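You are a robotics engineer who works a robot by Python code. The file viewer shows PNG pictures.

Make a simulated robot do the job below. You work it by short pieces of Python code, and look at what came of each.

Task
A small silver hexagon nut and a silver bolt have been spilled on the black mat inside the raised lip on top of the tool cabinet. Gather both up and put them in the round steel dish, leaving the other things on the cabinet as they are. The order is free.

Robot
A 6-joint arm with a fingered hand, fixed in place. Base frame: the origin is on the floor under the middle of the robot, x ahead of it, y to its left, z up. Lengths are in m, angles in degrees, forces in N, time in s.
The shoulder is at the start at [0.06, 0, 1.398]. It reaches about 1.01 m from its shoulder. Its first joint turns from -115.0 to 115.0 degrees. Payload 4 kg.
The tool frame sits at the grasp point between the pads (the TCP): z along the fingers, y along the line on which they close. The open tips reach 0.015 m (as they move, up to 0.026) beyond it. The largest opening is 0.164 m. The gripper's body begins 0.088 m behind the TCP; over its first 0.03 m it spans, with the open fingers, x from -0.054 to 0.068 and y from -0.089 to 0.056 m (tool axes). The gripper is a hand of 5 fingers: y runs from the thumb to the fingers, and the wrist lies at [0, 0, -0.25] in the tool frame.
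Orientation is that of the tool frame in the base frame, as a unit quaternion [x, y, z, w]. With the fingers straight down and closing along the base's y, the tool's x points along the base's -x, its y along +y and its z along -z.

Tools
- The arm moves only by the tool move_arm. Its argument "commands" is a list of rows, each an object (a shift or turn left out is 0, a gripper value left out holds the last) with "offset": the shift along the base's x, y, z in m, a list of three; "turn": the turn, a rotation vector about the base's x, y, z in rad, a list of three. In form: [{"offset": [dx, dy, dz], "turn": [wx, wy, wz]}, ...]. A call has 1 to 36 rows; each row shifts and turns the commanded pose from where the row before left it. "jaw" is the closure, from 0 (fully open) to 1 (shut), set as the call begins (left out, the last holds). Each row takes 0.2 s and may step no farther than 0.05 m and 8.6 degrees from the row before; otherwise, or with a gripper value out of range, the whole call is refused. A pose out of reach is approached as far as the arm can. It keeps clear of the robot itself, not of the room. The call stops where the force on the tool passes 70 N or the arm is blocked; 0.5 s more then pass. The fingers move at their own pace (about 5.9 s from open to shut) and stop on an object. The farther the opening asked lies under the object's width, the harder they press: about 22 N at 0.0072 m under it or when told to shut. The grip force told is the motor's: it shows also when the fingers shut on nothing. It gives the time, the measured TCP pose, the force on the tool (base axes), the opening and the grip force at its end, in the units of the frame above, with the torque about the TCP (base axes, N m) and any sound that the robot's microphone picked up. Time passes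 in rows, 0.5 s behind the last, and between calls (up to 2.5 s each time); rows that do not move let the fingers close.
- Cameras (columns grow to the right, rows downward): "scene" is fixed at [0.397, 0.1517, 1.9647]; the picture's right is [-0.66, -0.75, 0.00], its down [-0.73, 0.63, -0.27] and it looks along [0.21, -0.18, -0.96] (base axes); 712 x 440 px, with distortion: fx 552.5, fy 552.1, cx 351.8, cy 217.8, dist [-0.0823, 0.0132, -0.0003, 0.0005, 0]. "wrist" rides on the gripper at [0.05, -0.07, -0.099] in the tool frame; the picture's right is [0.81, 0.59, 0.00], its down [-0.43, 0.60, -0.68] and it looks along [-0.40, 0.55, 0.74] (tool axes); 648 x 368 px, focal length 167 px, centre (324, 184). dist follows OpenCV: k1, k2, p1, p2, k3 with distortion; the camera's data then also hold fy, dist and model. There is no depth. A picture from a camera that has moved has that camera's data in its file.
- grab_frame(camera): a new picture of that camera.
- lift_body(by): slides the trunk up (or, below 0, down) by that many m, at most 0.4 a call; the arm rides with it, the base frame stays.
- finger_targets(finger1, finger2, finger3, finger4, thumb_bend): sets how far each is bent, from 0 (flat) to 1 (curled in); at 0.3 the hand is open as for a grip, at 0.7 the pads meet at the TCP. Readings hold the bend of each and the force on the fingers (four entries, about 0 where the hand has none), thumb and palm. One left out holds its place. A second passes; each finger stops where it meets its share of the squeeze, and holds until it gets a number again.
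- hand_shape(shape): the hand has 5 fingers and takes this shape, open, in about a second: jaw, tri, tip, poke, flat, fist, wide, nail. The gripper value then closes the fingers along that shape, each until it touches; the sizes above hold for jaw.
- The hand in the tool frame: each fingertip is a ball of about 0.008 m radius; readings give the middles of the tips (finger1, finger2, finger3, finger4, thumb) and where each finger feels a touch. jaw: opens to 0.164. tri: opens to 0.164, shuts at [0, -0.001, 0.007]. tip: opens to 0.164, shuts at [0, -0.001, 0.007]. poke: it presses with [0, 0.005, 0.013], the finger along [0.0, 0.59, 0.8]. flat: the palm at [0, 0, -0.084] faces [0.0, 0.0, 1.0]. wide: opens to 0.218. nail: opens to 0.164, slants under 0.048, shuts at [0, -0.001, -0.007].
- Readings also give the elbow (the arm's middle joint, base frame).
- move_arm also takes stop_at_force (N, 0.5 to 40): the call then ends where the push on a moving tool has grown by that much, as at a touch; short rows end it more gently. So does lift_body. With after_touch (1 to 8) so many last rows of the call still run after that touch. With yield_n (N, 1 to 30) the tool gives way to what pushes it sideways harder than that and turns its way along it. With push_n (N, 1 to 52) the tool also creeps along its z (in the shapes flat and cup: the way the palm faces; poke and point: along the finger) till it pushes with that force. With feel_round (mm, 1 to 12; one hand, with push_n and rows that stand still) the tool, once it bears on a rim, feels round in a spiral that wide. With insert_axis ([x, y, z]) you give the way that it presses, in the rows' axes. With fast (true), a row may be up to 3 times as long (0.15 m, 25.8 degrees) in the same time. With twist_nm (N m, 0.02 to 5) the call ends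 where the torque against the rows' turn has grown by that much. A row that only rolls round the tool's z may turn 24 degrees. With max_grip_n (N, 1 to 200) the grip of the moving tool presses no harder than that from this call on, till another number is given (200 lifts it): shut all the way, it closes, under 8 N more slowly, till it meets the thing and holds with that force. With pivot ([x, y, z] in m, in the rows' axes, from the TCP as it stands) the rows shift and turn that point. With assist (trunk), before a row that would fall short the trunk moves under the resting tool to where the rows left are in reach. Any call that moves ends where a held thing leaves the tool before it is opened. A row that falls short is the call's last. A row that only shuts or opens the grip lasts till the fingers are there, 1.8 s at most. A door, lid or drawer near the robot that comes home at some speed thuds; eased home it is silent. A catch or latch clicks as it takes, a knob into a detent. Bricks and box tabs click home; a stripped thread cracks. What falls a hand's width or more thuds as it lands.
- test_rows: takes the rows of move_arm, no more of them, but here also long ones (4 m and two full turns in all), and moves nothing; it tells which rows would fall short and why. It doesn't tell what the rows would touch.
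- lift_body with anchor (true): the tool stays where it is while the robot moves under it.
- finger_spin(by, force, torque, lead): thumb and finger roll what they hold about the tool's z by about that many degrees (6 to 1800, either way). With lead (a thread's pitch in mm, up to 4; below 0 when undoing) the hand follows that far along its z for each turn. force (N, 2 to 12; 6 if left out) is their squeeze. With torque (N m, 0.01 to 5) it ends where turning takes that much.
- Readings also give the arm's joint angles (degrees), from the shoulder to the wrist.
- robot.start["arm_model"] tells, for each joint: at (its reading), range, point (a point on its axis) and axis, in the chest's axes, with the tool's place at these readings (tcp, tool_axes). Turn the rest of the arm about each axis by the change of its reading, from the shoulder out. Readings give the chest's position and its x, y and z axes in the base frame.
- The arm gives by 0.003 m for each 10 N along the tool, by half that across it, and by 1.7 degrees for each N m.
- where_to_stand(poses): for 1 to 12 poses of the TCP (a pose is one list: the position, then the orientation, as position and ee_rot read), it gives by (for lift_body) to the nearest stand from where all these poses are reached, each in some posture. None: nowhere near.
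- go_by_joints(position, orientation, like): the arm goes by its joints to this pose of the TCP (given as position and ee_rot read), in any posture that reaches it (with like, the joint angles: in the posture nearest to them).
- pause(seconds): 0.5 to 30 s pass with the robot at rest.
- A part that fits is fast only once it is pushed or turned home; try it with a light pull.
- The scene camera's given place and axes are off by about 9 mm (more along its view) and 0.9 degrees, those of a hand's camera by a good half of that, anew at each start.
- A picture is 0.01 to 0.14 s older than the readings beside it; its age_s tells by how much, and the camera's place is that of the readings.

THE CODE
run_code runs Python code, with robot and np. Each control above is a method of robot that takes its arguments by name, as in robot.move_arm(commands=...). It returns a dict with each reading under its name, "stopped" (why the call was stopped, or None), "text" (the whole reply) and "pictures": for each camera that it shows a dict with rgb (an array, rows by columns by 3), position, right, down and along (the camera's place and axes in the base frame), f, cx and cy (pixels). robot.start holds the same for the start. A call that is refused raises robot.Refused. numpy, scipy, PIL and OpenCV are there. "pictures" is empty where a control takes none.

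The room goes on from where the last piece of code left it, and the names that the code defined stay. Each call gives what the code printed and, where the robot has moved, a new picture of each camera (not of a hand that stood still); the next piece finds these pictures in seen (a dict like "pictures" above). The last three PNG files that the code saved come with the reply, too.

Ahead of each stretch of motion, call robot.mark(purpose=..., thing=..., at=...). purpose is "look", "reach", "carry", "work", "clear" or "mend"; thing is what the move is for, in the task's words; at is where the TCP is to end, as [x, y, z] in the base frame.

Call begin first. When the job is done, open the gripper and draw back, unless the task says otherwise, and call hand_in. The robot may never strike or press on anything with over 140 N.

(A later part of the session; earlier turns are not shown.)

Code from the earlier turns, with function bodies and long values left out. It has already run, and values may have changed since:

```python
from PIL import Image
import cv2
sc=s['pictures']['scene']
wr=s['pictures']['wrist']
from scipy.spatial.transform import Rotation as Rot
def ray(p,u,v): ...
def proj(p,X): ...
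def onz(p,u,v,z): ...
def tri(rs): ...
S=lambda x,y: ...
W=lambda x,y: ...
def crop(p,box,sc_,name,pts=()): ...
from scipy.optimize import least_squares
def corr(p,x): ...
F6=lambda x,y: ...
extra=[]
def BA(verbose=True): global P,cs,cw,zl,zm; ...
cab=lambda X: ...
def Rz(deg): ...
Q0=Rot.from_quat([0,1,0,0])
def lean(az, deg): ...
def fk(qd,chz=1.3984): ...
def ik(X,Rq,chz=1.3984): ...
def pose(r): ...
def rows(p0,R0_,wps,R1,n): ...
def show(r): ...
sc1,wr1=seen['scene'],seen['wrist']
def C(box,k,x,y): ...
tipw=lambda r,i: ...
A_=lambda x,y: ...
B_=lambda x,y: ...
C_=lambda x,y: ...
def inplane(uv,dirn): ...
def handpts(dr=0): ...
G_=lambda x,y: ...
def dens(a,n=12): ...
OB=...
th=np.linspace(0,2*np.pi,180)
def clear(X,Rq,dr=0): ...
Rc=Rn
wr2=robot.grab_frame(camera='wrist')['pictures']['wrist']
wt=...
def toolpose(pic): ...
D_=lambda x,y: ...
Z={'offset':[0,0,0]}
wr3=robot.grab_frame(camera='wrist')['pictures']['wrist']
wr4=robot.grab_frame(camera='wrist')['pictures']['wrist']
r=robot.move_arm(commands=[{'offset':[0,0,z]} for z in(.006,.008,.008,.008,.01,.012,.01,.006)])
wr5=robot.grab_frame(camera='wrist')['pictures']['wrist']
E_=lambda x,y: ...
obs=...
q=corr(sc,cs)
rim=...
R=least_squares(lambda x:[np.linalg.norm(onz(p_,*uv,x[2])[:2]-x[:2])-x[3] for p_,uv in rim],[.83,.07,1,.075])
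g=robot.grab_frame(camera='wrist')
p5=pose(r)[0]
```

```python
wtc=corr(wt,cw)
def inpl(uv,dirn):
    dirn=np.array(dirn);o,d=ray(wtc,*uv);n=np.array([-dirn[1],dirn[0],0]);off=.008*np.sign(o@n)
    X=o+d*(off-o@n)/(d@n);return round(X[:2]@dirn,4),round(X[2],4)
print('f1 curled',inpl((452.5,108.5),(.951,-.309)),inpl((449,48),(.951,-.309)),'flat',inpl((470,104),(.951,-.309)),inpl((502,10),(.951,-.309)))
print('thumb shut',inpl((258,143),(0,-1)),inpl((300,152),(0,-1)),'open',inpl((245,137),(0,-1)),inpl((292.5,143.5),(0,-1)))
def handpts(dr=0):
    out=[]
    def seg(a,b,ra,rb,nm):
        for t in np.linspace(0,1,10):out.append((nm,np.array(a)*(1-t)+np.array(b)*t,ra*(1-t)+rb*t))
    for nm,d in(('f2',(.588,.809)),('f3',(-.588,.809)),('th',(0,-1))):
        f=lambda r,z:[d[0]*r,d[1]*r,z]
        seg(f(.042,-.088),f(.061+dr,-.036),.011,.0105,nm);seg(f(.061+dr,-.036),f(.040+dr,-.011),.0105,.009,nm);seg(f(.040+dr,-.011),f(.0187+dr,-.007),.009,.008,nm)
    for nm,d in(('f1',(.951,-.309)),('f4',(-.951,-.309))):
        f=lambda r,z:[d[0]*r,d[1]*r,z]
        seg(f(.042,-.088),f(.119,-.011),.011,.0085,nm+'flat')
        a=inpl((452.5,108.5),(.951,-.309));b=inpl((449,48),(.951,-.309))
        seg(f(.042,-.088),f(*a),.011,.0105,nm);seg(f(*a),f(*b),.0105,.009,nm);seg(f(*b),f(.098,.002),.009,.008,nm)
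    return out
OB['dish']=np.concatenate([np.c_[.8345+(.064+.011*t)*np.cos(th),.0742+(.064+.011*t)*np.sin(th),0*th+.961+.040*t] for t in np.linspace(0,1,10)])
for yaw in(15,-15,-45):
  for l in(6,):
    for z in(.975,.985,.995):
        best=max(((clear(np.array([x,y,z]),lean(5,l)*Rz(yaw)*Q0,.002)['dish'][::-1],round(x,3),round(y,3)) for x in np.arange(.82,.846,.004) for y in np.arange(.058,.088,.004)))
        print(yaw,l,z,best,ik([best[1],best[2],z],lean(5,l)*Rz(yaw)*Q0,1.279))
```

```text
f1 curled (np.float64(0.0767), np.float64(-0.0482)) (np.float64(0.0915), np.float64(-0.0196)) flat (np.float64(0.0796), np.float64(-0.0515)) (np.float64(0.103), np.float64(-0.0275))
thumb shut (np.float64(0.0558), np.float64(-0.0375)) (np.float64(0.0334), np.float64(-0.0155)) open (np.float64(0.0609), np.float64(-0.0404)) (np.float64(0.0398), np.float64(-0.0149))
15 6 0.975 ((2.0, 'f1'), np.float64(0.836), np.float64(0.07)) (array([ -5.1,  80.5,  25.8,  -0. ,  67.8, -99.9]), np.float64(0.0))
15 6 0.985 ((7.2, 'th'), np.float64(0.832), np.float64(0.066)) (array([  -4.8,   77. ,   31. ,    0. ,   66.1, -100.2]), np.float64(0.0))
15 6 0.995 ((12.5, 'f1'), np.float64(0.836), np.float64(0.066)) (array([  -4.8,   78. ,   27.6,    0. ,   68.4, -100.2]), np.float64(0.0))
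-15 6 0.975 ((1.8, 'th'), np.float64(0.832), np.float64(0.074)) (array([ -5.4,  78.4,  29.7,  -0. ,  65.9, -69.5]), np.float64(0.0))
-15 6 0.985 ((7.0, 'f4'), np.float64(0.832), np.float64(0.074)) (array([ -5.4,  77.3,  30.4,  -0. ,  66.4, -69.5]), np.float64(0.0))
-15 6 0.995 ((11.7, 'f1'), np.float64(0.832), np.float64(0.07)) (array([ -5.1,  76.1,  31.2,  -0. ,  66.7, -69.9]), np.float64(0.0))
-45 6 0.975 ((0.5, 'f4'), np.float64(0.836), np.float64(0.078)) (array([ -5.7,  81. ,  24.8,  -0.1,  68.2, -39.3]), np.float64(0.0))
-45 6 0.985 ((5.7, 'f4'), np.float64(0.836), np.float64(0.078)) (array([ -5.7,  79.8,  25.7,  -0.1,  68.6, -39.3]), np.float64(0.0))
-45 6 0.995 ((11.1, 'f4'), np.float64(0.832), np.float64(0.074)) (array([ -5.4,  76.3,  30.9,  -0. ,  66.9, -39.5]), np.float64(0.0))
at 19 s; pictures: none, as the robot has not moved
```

```python
def where(r):
    pic=robot.grab_frame(camera='wrist')['pictures']['wrist'];return (toolpose(pic)[0]+pose(r)[0])/2,pic
Td=np.array([.833,.072,.984]);Rd=lean(5,7)*Rz(-15)*Q0
robot.mark(purpose='carry',thing='silver bolt',at=Td.tolist())
r=robot.move_arm(commands=rows([.692,-.0044,1.029],Rc,[[.76,.033,1.037],[.825,.068,1.03],[.833,.072,1.012]],Rd,14));Rc=Rd;show(r)
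p_,pic=where(r);print(p_)
if r['stopped'] is None and np.linalg.norm(p_[:2]-Td[:2])<.005:
    r=robot.move_arm(commands=rows(p_,Rc,[Td],Rc,6),stop_at_force=2.5);show(r)
p6,wr6=where(r);print(p6)
crop(wr6,(0,0,648,368),2,'a.png');crop(robot.grab_frame(camera='scene')['pictures']['scene'],(160,70,330,230),6,'b.png')
```

```text
stopped None
position [0.8334, 0.0727, 1.0105]
ee_rot [0.129, 0.99, 0.015, 0.06]
force [-0.5, -1.2, -0.7]
torque [0.01, -0.01, -0.02]
opening 0.0097
grasp_force 4.9
finger forces [0.1, 2.1, 2.8, 0.1, 3.5, 0.0]
fingertips [[0.0935, -0.0312, 0.0027], [0.0072, 0.0098, -0.0075], [-0.0069, 0.0099, -0.0085], [-0.0927, -0.0295, 0.0029], [0.0, -0.0118, -0.008]]
joint angles [-5.2, 71.7, 0.0, 36.8, 0.3, 64.2, -70.0]
[0.8344 0.073  1.0108]
stopped None
position [0.8313, 0.0726, 0.9825]
ee_rot [0.129, 0.99, 0.015, 0.06]
force [0.7, -0.8, -0.2]
torque [0.02, 0.01, 0.04]
opening 0.0097
grasp_force 4.7
finger forces [0.0, 2.1, 2.9, 0.0, 3.4, 0.0]
fingertips [[0.0935, -0.0312, 0.0027], [0.0072, 0.0098, -0.0075], [-0.0069, 0.0099, -0.0085], [-0.0927, -0.0295, 0.0029], [0.0, -0.0118, -0.008]]
joint angles [-5.2, 73.6, 0.0, 37.1, 0.3, 62.1, -70.0]
[0.8319 0.0728 0.9835]
at 24 s; pictures: scene, wrist, a.png, b.png
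```

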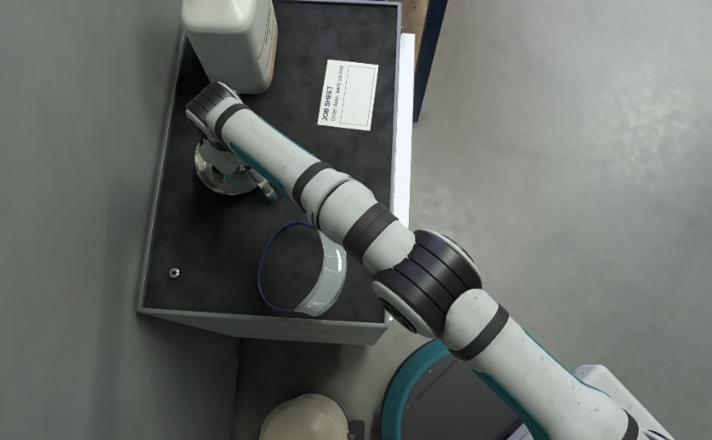

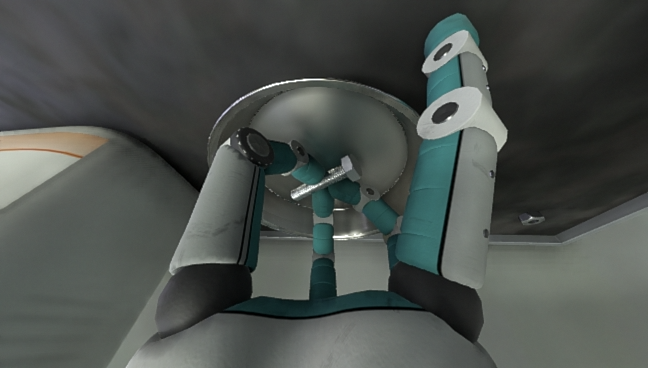

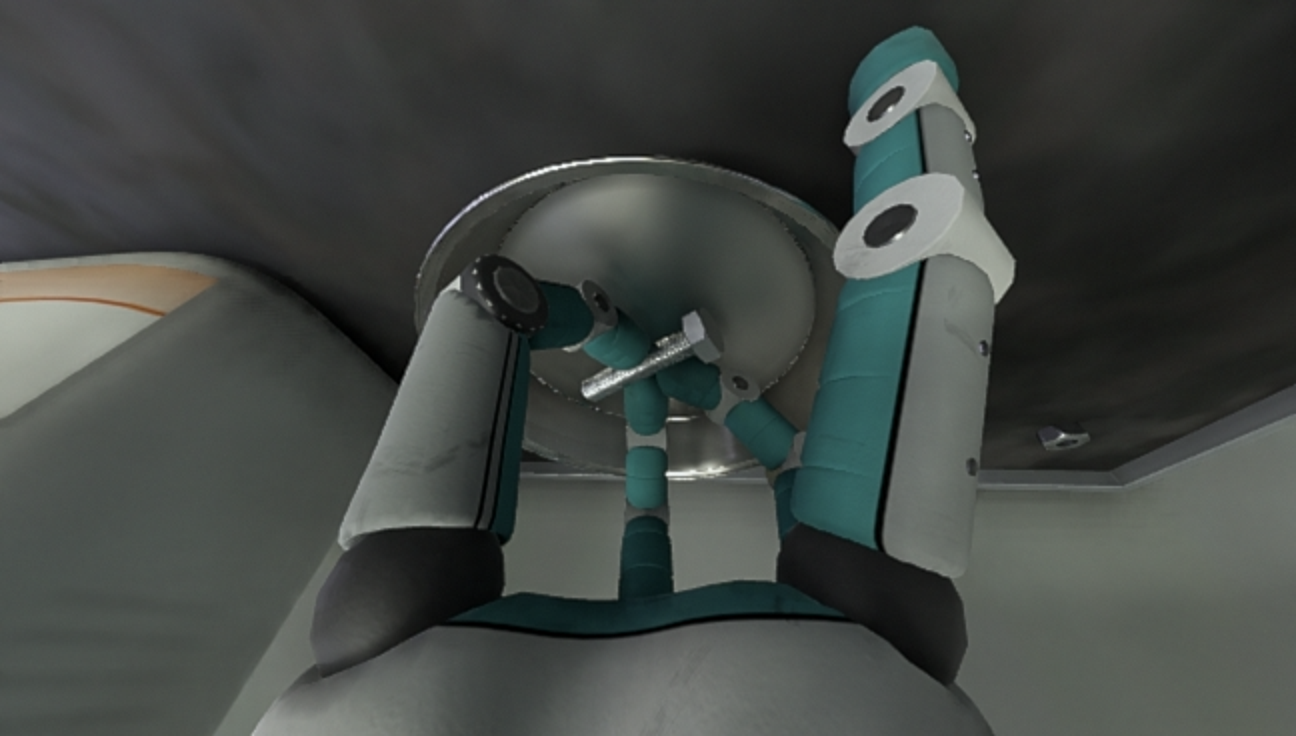

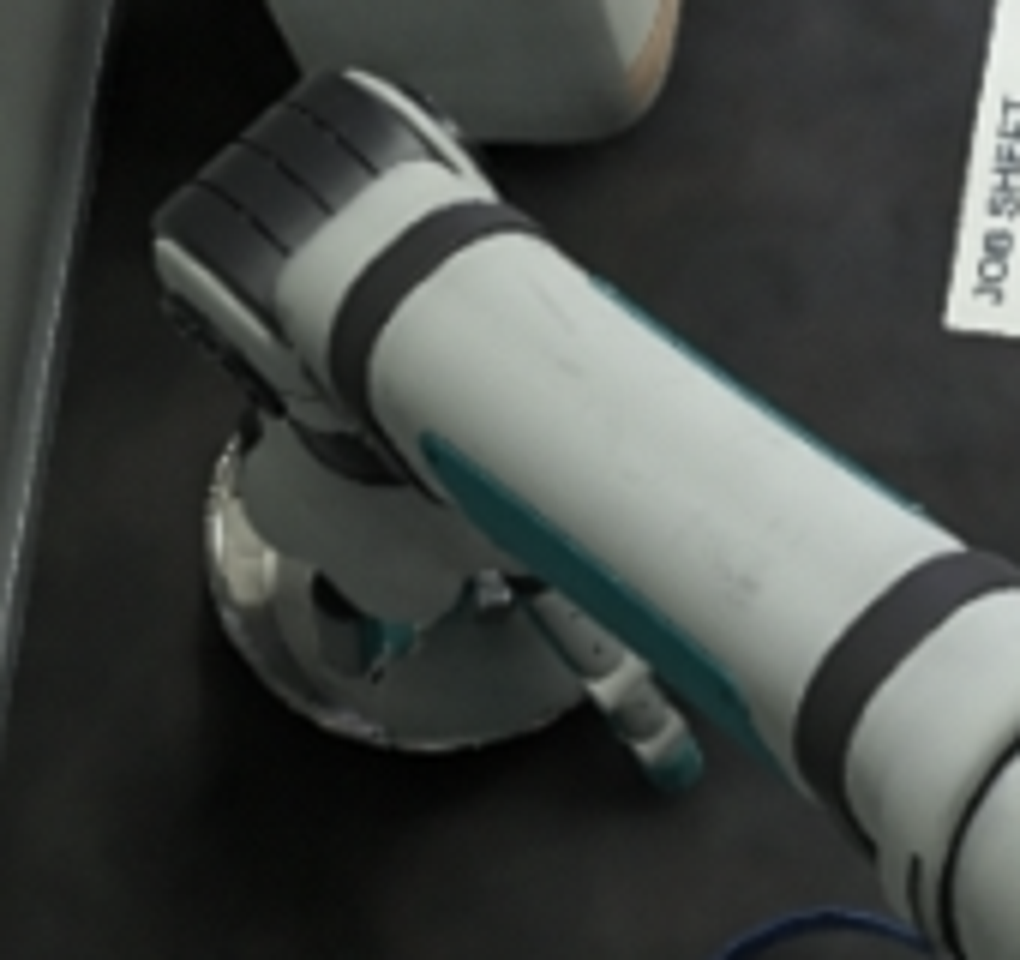

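```python
robot.mark(purpose='clear',thing='silver bolt',at=Td.tolist())
r=robot.move_arm(commands=[Z]*2,jaw=.83);print(r['text'])
p7,wr7=where(r);print(p7)
crop(wr7,(500,195,580,255),14,'a.png',[proj(corr(wr7,cw),P['nut']),proj(corr(wr7,cw),P['cornerB'])])
# average a few scene frames for the nut's outline
av=dict(sc);av['rgb']=np.mean([robot.grab_frame(camera='scene')['pictures']['scene']['rgb'] for _ in range(6)],0).astype('uint8')
crop(av,(164,262,186,284),36,'b.png')
```

```text
time: 25.9
position: [0.8314, 0.0728, 0.9829]
ee_rot: [0.129, 0.99, 0.015, 0.06]
force: [-0.1, -0.6, 0.2]
mean force: [-0.01, 0.06, -0.21]
torque: [0.04, -0.02, -0.02]
opening: 0.028
grasp_force: 0.1
shape: nail
bend: [0.0, 0.7, 0.69, 0.0, 0.57]
finger forces: [0.1, 0.0, 0.0, 0.0, 0.0, 0.0]
fingertips: [[0.1111, -0.0361, -0.009], [0.0127, 0.0167, -0.0078], [-0.013, 0.0183, -0.0081], [-0.1121, -0.036, -0.0113], [-0.0001, -0.0222, -0.0076]]
joint angles: [-5.3, 73.6, 0.0, 37.0, 0.2, 62.1, -70.0]
elbow: [0.4078, 0.0311, 1.3408]
joints allow a turn about the tool's z of: [240.0, -100.0]
trunk travel left (down, up): [-0.807, 0.183]
chest position: [0.0026, 0.0013, 1.2776]
chest axes: [[1.0, 0.0, -0.0026], [0.0, 1.0, -0.0011], [0.0026, 0.0011, 1.0]]
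[0.832  0.073  0.9839]
at 26 s; pictures: scene, wrist, a.png, b.png
```

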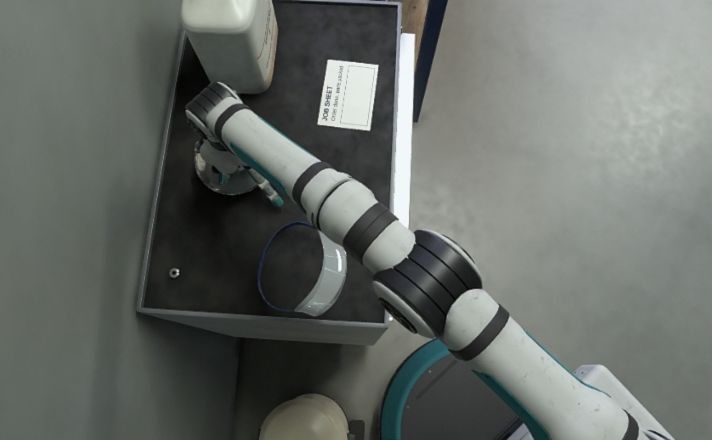

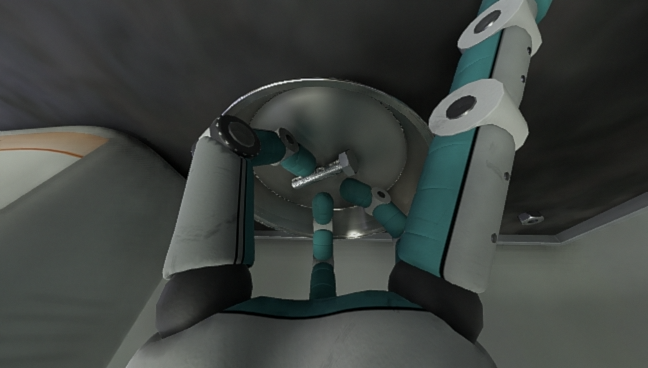

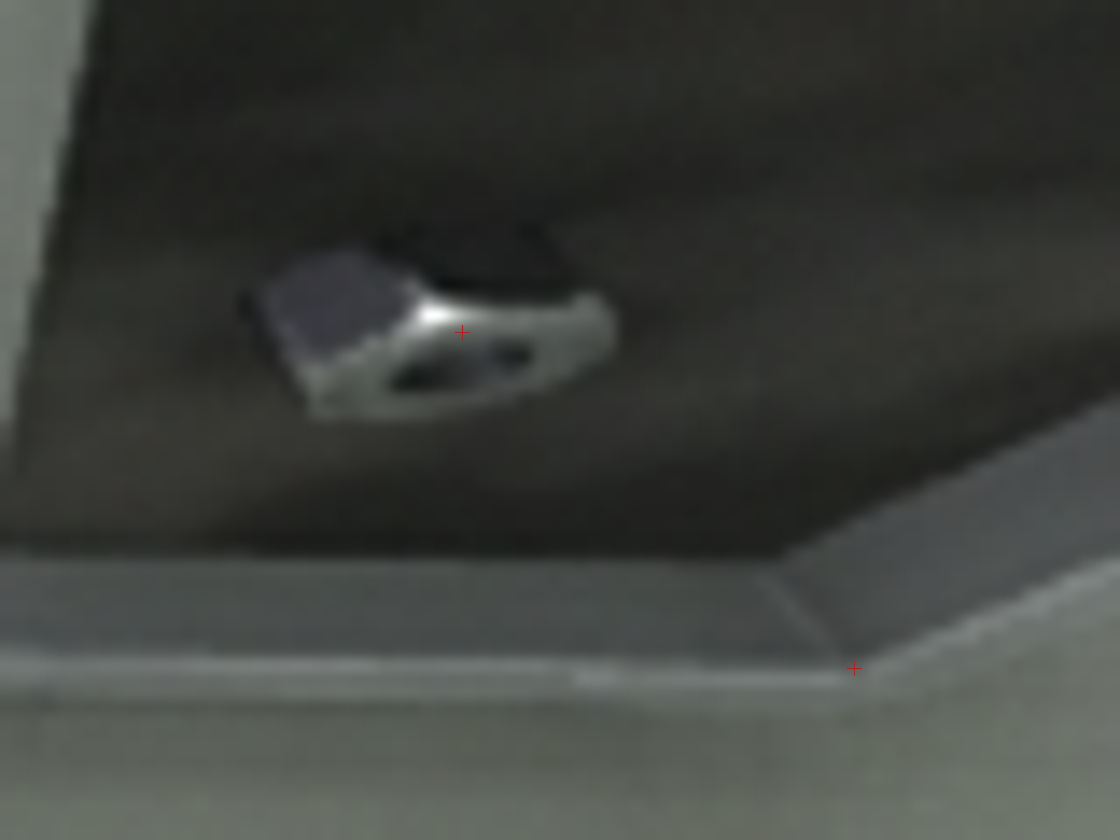

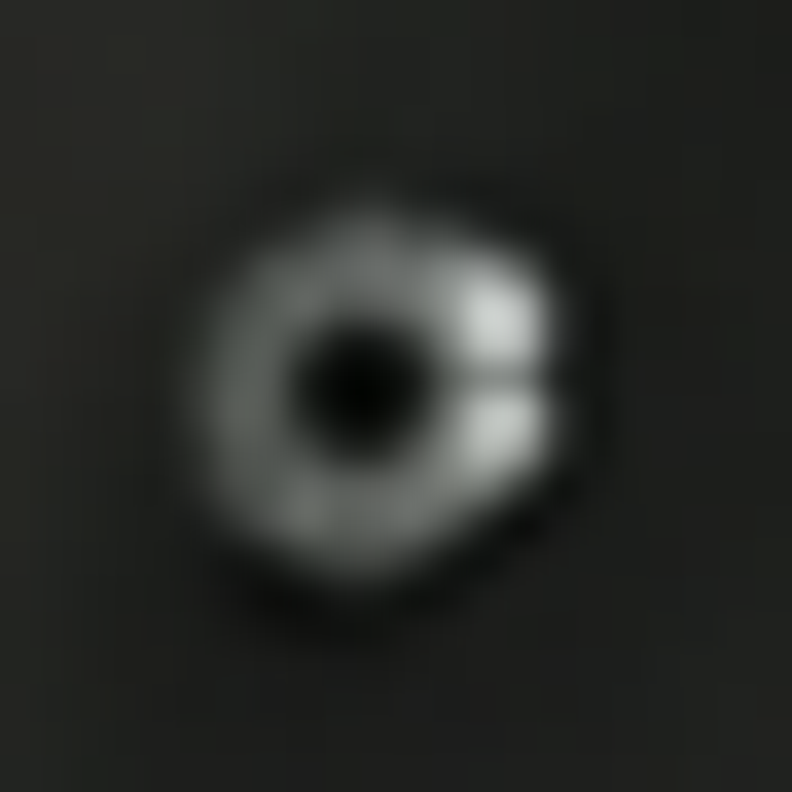

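```python
N_=lambda x,y:C((500,195),14,x,y);M_=lambda x,y:C((164,262),36,x,y)
obs[:]=[o for o in obs if not(isinstance(o[2],str) and o[2]=='nut')]
obs+=[('s',sc,'nut',M_(364,392),.3),('w',wr7,'nut',N_(462,366),.5),('w',wr5,'nut',E_(668,908),1.),('w',wr7,'cornerB',N_(852,705),.7)]
BA();q=corr(sc,cs);w7=corr(wr7,cw)
ef=np.array([1,-1,0])/2**.5;eb=np.array([1,1,0])/2**.5
for n in('nut','cornerB','cornerR'):print(n,cab(P[n]))
print('lip inner foot',cab(onz(w7,*N_(765,558),zm)),cab(onz(w7,*N_(0,552),zm)))
for uv in[(372,195),(548,290),(548,470),(358,592),(195,495),(205,290)]:
    d=onz(q,*M_(*uv),P['nut'][2])-P['nut'];print('s',np.linalg.norm(d).round(4),np.degrees(np.arctan2(d[1],d[0])).round())
for uv in[(300,372),(425,298),(595,293)]:
    d=onz(w7,*N_(*uv),P['nut'][2]-.001)-P['nut'];print('w',np.linalg.norm(d).round(4),np.degrees(np.arctan2(d[1],d[0])).round())
def enh(p,box,k,name,lines=()):
    a=p['rgb'][box[1]:box[3],box[0]:box[2]].astype(float);lo,hi=np.percentile(a,[1,90]);a=np.clip((a-lo)/(hi-lo),0,1)*255
    a=cv2.resize(a.astype('uint8'),None,fx=k,fy=k,interpolation=cv2.INTER_CUBIC)
    for u,v in lines:cv2.circle(a,(int((u-box[0]+.5)*k),int((v-box[1]+.5)*k)),2,(255,0,0),-1)
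    Image.fromarray(a).save(name)
base=lambda u,v,z:np.r_[(P['cornerF']+u*ef+v*eb)[:2],z]
enh(av,(120,290,400,440),5,'a.png',[proj(q,base(u,v,0)) for u in np.arange(-.35,.05,.05) for v in(.45,.48)])
enh(wr1,(490,130,648,300),7,'b.png',[proj(corr(wr1,cw),base(u,v,0)) for u in np.arange(-1.2,0,.1) for v in(.45,.48)])
enh(wr,(370,110,560,200),7,'c.png',[proj(corr(wr,cw),base(u,v,0)) for u in np.arange(-1.5,0,.1) for v in(.45,.48)])
```

```text
cs [ 0.0034  0.0033 -0.0015 -0.0122 -0.011   0.0111] cw [ 0.0013  0.0015  0.0014 -0.0059  0.0017  0.0003] mat 0.9612822311078798 0.0008270853447345877 lip 0.9699476654944772 cost 26.19686236447769
cornerB [0.7328 0.3921 0.9701] [0.0011 0.0021 0.0014]
cornerF [0.41   0.0685 0.9698] [0.0011 0.0014 0.0016]
cornerR [ 0.888  -0.4085  0.9699] [0.0029 0.0026 0.0018]
dishrim [0.8348 0.0752 0.9957] [0.0051 0.0029 0.0088]
head [ 0.6126 -0.0804  0.9686] [0.0013 0.0013 0.0013]
head2 [ 0.6704 -0.011   0.9694] [0.0008 0.0011 0.0012]
nut [0.7436 0.2976 0.9693] [0.0009 0.0017 0.0011]
sheet1 [ 0.8131 -0.2751  0.9612] [0.0033 0.0029 0.0013]
sheet2 [ 0.7156 -0.1633  0.9612] [0.0011 0.0009 0.0012]
sheet3 [ 0.795  -0.0943  0.9606] [0.0013 0.0009 0.0011]
sheet4 [ 0.8919 -0.2053  0.9617] [0.0021 0.0011 0.0012]
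tip [ 0.664  -0.0751  0.9657] [0.0013 0.0014 0.0013]
tip2 [0.722  0.0038 0.9665] [0.001  0.0011 0.0011]
res 13 w cornerB [0.2979 1.5508]
res 22 w [ 0.4756 -0.2287  1.3027] [ 0.4379 -2.8501]
res 27 w tip2 [ 1.3813 -0.9489]
res 32 w [ 0.0106  0.0148 -0.0075] [-0.1982  1.8523]
res 39 w sheet3 [2.3941 0.0065]
nut [0.074  0.3978 0.9693]
cornerB [-0.0005  0.4571  0.9701]
cornerR [0.6753 0.0008 0.9699]
lip inner foot [0.0075 0.448  0.9613] [0.0711 0.4489 0.9613]
s 0.0103 -39.0
s 0.0106 -101.0
s 0.0107 -153.0
s 0.0103 141.0
s 0.01 81.0
s 0.0103 17.0
w 0.0092 -27.0
w 0.012 -92.0
w 0.0099 -150.0
at 26 s; pictures: a.png, b.png, c.png
```

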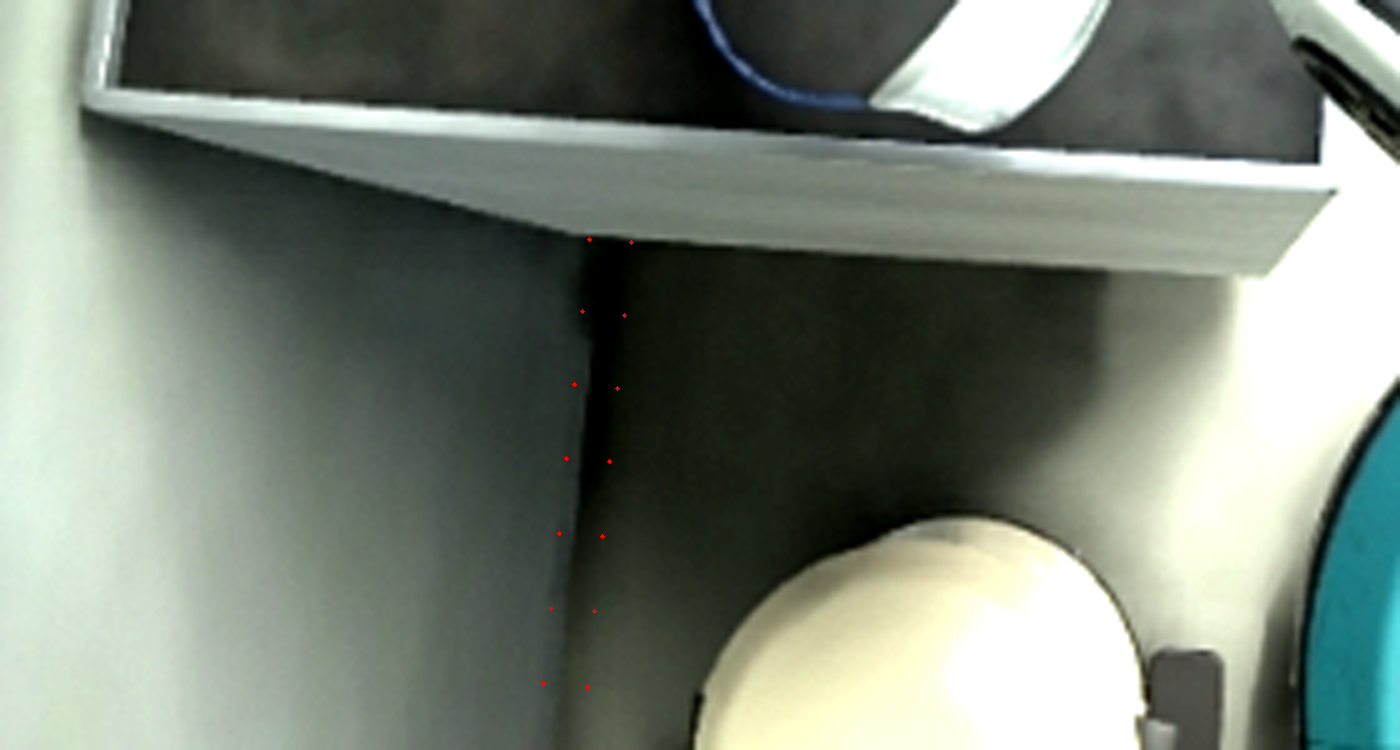

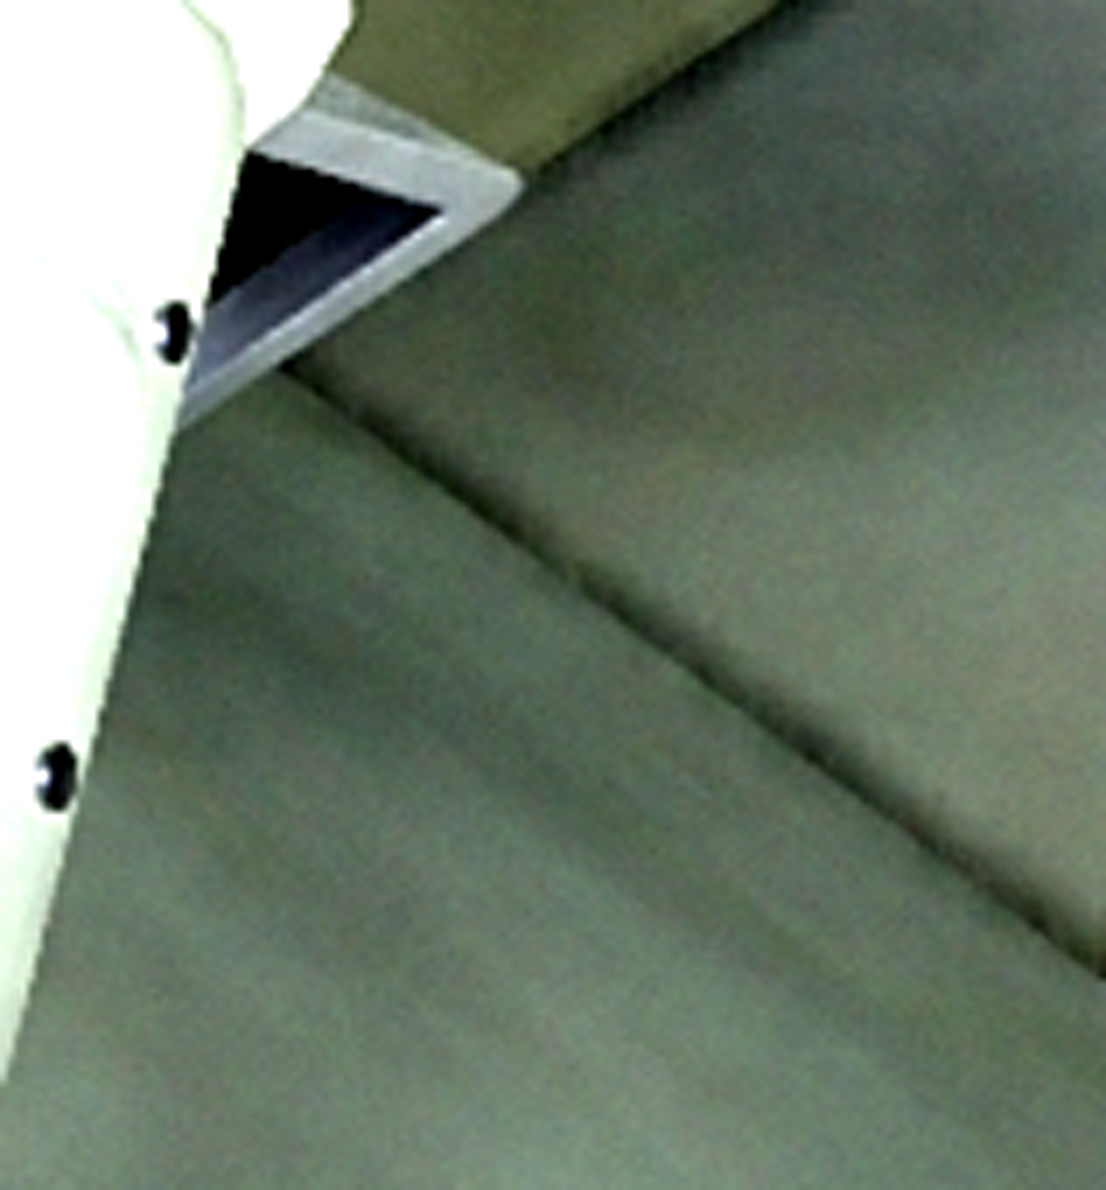

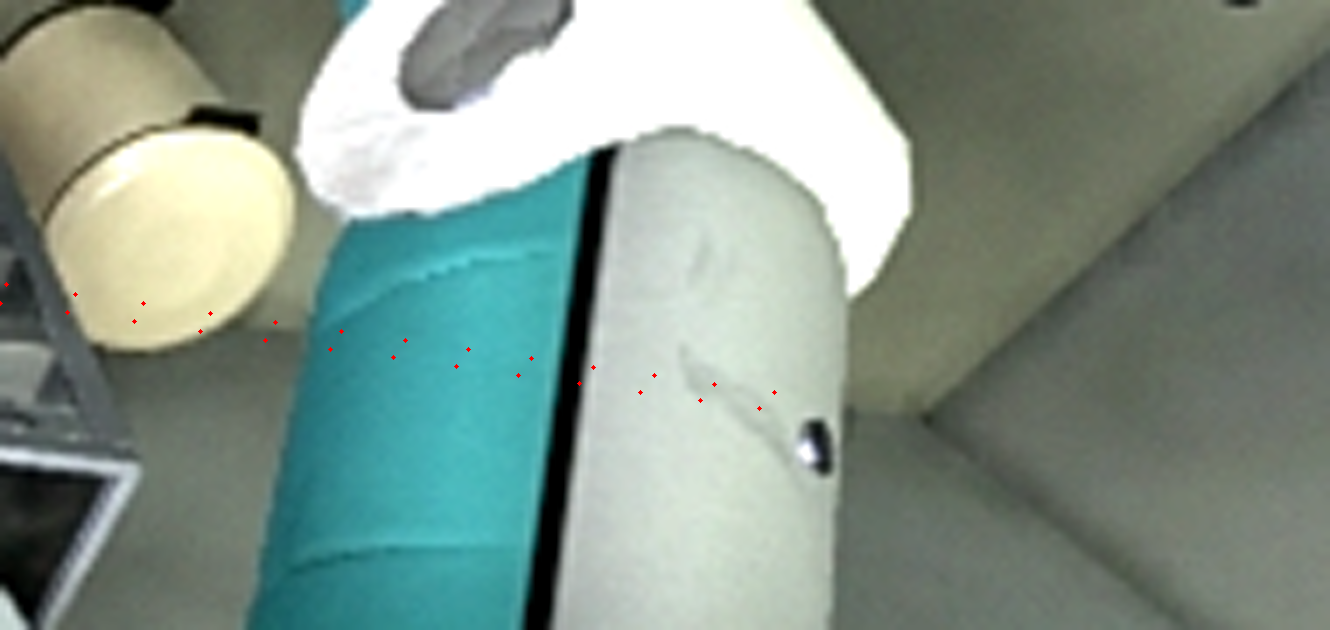

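```python
def check(p0,R0_,rw,dr=.003):
    p=np.array(p0,float);R_=R0_;hp=handpts(dr);H=np.array([h[1] for h in hp]);rr=np.array([h[2] for h in hp]);m={}
    for c in rw:
        p=p+c['offset'];R_=Rot.from_rotvec(c.get('turn',[0,0,0]))*R_
        o={k:v[1] for k,v in clear(p,R_,dr).items()};Wp=p+R_.apply(H)-P['cornerF']
        o['wall']=round(float((.468-(Wp@eb+rr)).min()*1000),1);o['can']=round(float((.445-(Wp@ef+rr)).min()*1000),1)
        for k in o:m[k]=min(m.get(k,999),o[k])
    return m
Rn=lean(45,2)*Rz(-44)*Q0
Tn=np.r_[P['nut'][:2],.9625]
print(check(Tn,Rn,[Z]),ik(Tn,Rn,1.278))
Ta=Tn-.006*eb+[0,0,.024]
rw=rows(p7,Rc,[p7+[-.002,0,.03],[.815,.10,1.035],[.775,.20,1.035],Ta+[.002,-.012,.028],Ta],Rn,20)
m=check(p7,Rc,rw);print(m,robot.test_rows(commands=rw)['text'])
if min(m.values())>3:
    robot.mark(purpose='reach',thing='silver hexagon nut',at=Ta.tolist())
    r=robot.move_arm(commands=rw);Rc=Rn;show(r)
    p8,wr8=where(r);print(p8,Ta)
    crop(wr8,(260,120,400,250),9,'a.png',[proj(corr(wr8,cw),P['nut'])])
    sc8=robot.grab_frame(camera='scene')['pictures']['scene'];crop(sc8,(80,100,320,360),5,'b.png')
```

```text
{'strap': 90.1, 'gog': 208.5, 'dish': 45.6, 'wall': 8.5, 'can': 248.8} (array([-23.2,  74.6,  38.6,   0.8,  65.1, -23.1]), np.float64(0.0))
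{'strap': 34.7, 'gog': 83.1, 'dish': 9.2, 'wall': 14.5, 'can': 25.8} every row is in reach
fingertips at the last pose, as now bent (base frame): [[0.634, 0.343, 0.994], [0.741, 0.313, 0.995], [0.76, 0.295, 0.995], [0.794, 0.188, 0.996], [0.723, 0.276, 0.994]]
stopped None
position [0.7384, 0.2923, 0.9867]
ee_rot [0.373, 0.928, 0.016, 0.008]
force [0.1, 0.2, 0.4]
torque [0.01, -0.02, -0.01]
opening 0.0281
grasp_force 0.0
finger forces [0.0, 0.1, 0.0, 0.0, 0.0, 0.1]
fingertips [[0.1129, -0.0367, -0.0112], [0.0127, 0.0167, -0.0078], [-0.013, 0.0183, -0.0081], [-0.1132, -0.0357, -0.0108], [-0.0001, -0.0222, -0.0076]]
joint angles [-23.0, 68.6, 0.0, 45.9, 0.8, 63.5, -23.6]
[0.7384 0.2929 0.9868] [0.7393 0.2933 0.9865]
at 30 s; pictures: scene, wrist, a.png, b.png
```

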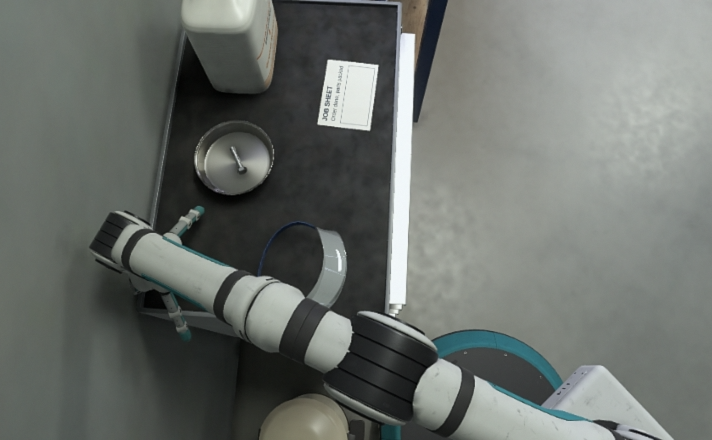

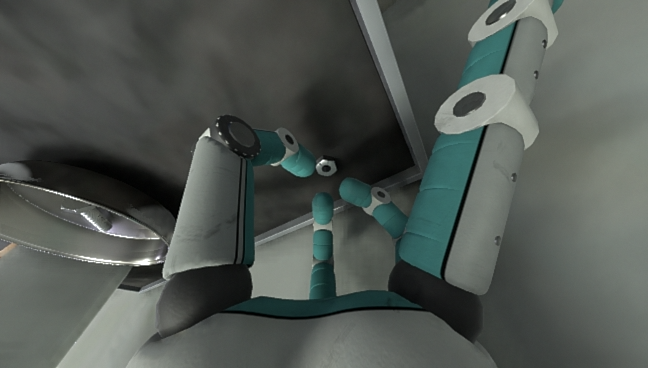

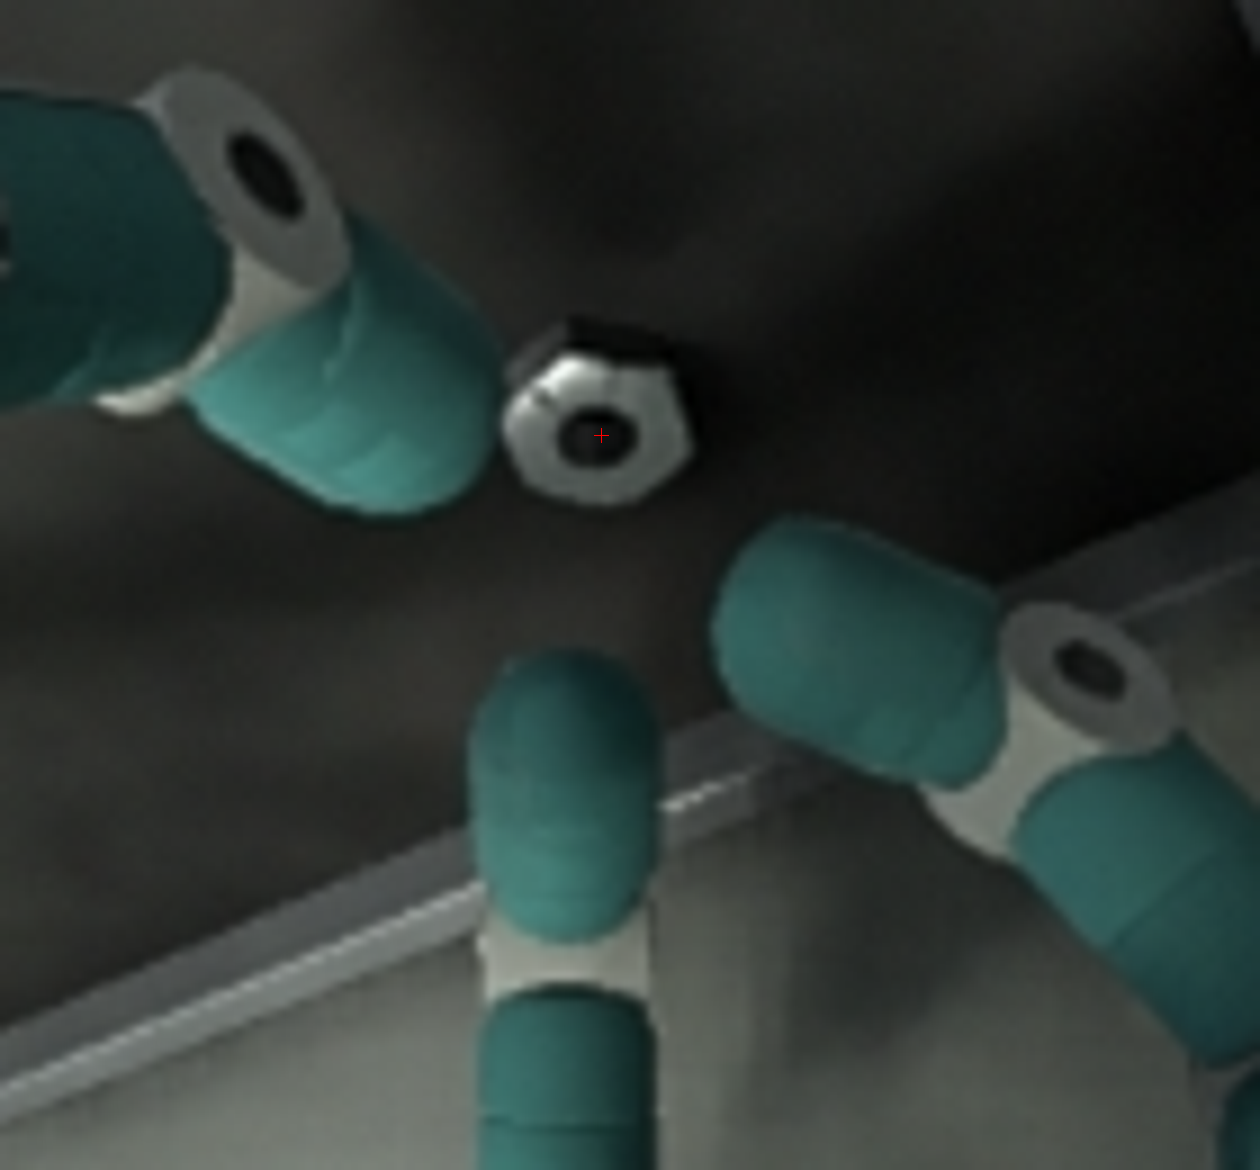

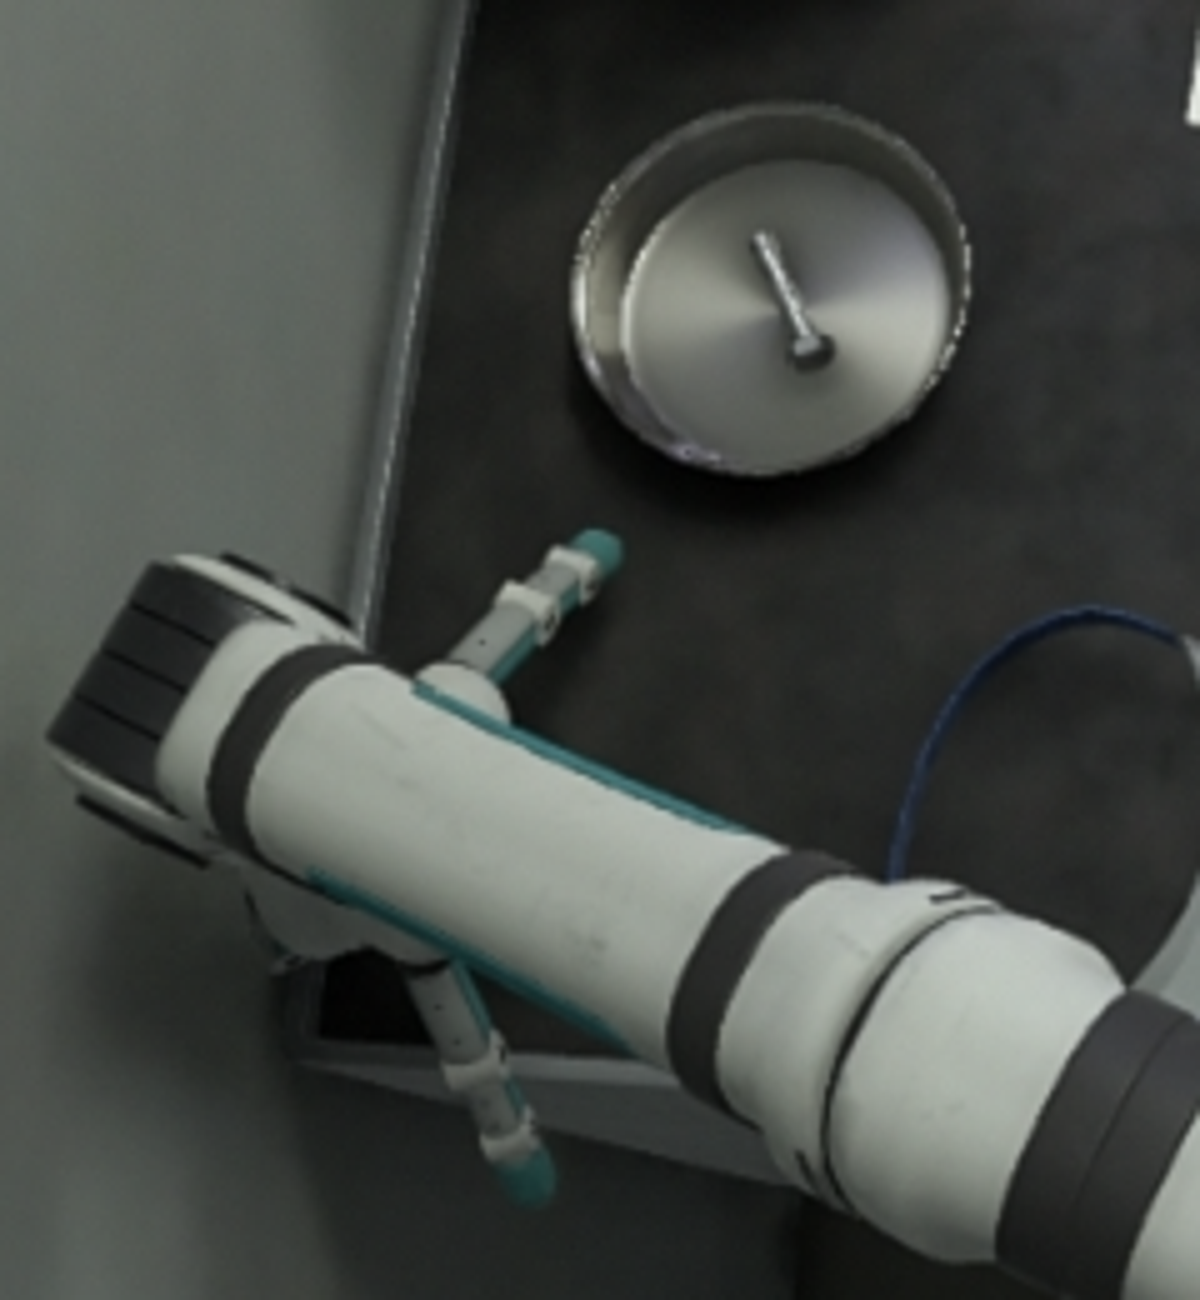

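```python
pc,Rp=toolpose(wr8);nut=onz(corr(wr8,cw),*C((260,120),9,598,438),.9688);print(nut,pc)
d=nut-pc+.0005*eb;d[2]=0;print(d)
robot.mark(purpose='reach',thing='silver hexagon nut',at=[nut[0],nut[1],.961])
r=robot.move_arm(commands=rows(p8,Rc,[p8+d*.9+[0,0,-.010],np.r_[(p8+d)[:2],.965]],Rc,6),stop_at_force=3);show(r)
if r['stopped'] is None:
    r=robot.move_arm(commands=[Z]*6,push_n=3);print(r['text'])
p9,wr9=where(r);print(p9)
crop(wr9,(260,120,400,250),9,'a.png',[proj(corr(wr9,cw),nut),proj(corr(wt,cw),[0,-.001,-.007])])
```

```text
[0.7445 0.2975 0.9688] [0.7383 0.2934 0.9868]
[0.0065 0.0044 0.    ]
stopped None
position [0.7449, 0.2953, 0.9655]
ee_rot [0.372, 0.928, 0.015, 0.007]
force [0.4, 0.4, 0.0]
torque [0.01, -0.01, -0.02]
opening 0.0281
grasp_force 0.0
finger forces [0.1, 0.1, 0.1, 0.1, 0.1, 0.0]
fingertips [[0.1129, -0.0367, -0.0112], [0.0127, 0.0167, -0.0078], [-0.013, 0.0183, -0.0081], [-0.1132, -0.0357, -0.0108], [-0.0001, -0.0222, -0.0076]]
joint angles [-23.1, 73.0, 0.0, 40.6, 0.8, 64.3, -23.5]
time: 34.4
position: [0.7441, 0.2967, 0.9593]
ee_rot: [0.373, 0.928, 0.016, 0.007]
force: [-0.4, -0.2, 2.9]
mean force: [-0.4, -0.04, 1.16]
torque: [-0.03, 0.04, 0.0]
opening: 0.0291
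grasp_force: 0.0
shape: nail
bend: [0.0, 0.7, 0.69, 0.0, 0.57]
finger forces: [0.1, 0.0, 0.1, 0.1, 3.5, 0.0]
fingertips: [[0.1129, -0.0367, -0.0112], [0.0127, 0.0167, -0.0078], [-0.013, 0.0183, -0.0081], [-0.1132, -0.0357, -0.0108], [-0.0001, -0.0222, -0.0076]]
touch: [-, -, -, -, [0.0002, -0.0226, -0.0017]]
joint angles: [-23.1, 74.0, 0.0, 39.6, 0.8, 64.5, -23.5]
elbow: [0.383, 0.1365, 1.3363]
joints allow a turn about the tool's z of: [190.0, -150.0]
trunk travel left (down, up): [-0.807, 0.183]
chest position: [0.0014, 0.0018, 1.2778]
chest axes: [[1.0, 0.0, -0.0019], [0.0, 1.0, -0.0019], [0.0019, 0.0019, 1.0]]
[0.745  0.2965 0.9594]
at 34 s; pictures: scene, wrist, a.png
```

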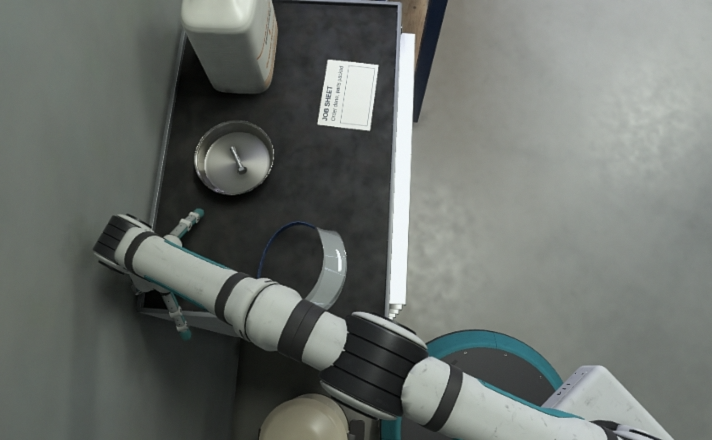

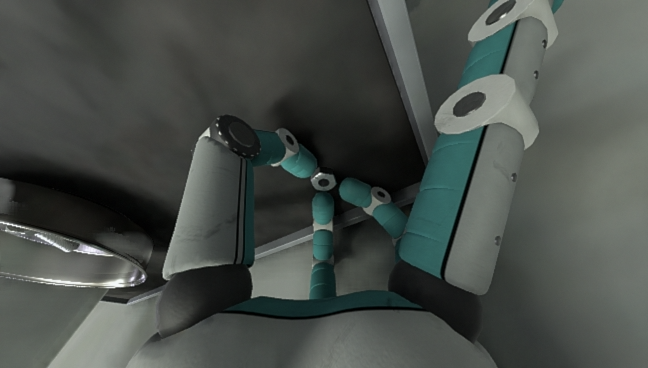

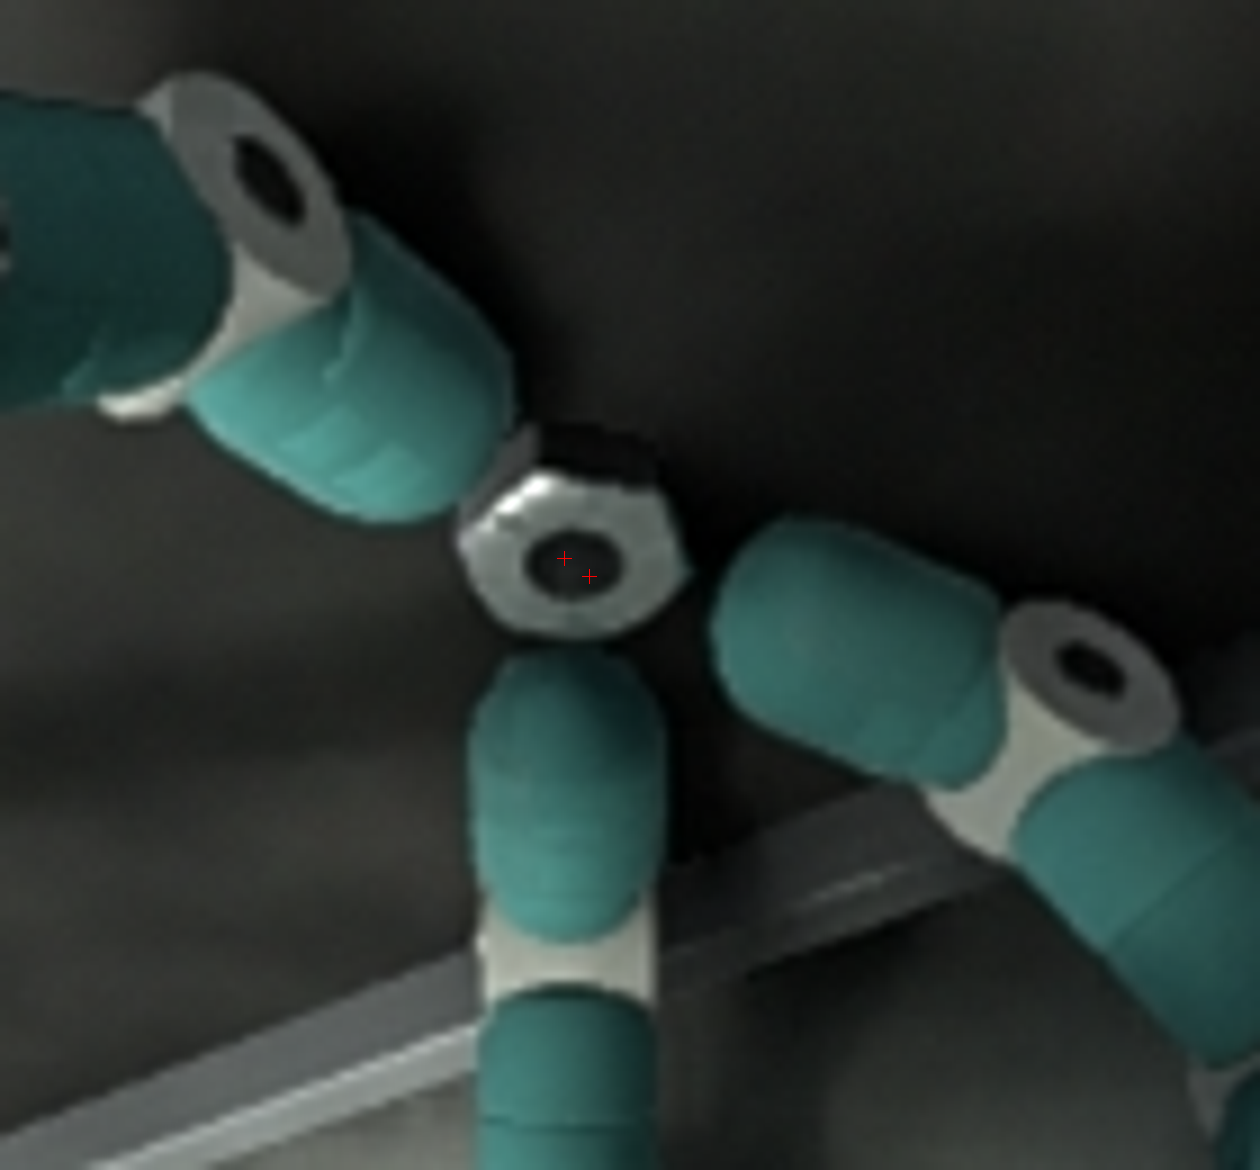

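```python
r=robot.move_arm(commands=[Z]*6,jaw=1,max_grip_n=5,push_n=3);print(r['text'])
p10,wr10=where(r);print(p10)
crop(wr10,(260,120,400,250),9,'a.png')
```

```text
time: 36.9
position: [0.7456, 0.2961, 0.9608]
ee_rot: [0.373, 0.928, 0.012, 0.012]
force: [-0.3, -0.6, 3.3]
mean force: [0.08, -0.59, 3.15]
torque: [-0.28, -0.13, -0.01]
opening: 0.0123
grasp_force: 4.5
shape: nail
bend: [0.21, 0.72, 0.74, 0.11, 0.61]
finger forces: [0.0, 4.6, 0.7, 2.9, 5.7, 0.0]
fingertips: [[0.0958, -0.0311, 0.0018], [0.0089, 0.0129, -0.0072], [-0.0071, 0.0096, -0.0081], [-0.1065, -0.0343, -0.005], [-0.0002, -0.0151, -0.0067]]
touch: [-, [0.0073, 0.0056, -0.0035], [-0.0012, 0.0053, -0.0075], [-0.1057, -0.0351, 0.0011], [0.0028, -0.0102, -0.0032]]
joint angles: [-23.3, 73.6, 0.0, 40.2, 0.0, 64.1, -23.0]
elbow: [0.3805, 0.141, 1.3414]
joints allow a turn about the tool's z of: [190.0, -150.0]
trunk travel left (down, up): [-0.807, 0.183]
chest position: [0.0017, 0.0017, 1.2778]
chest axes: [[1.0, 0.0, -0.0021], [0.0, 1.0, -0.0018], [0.0021, 0.0018, 1.0]]
[0.7466 0.2967 0.9614]
at 37 s; pictures: scene, wrist, a.png
```

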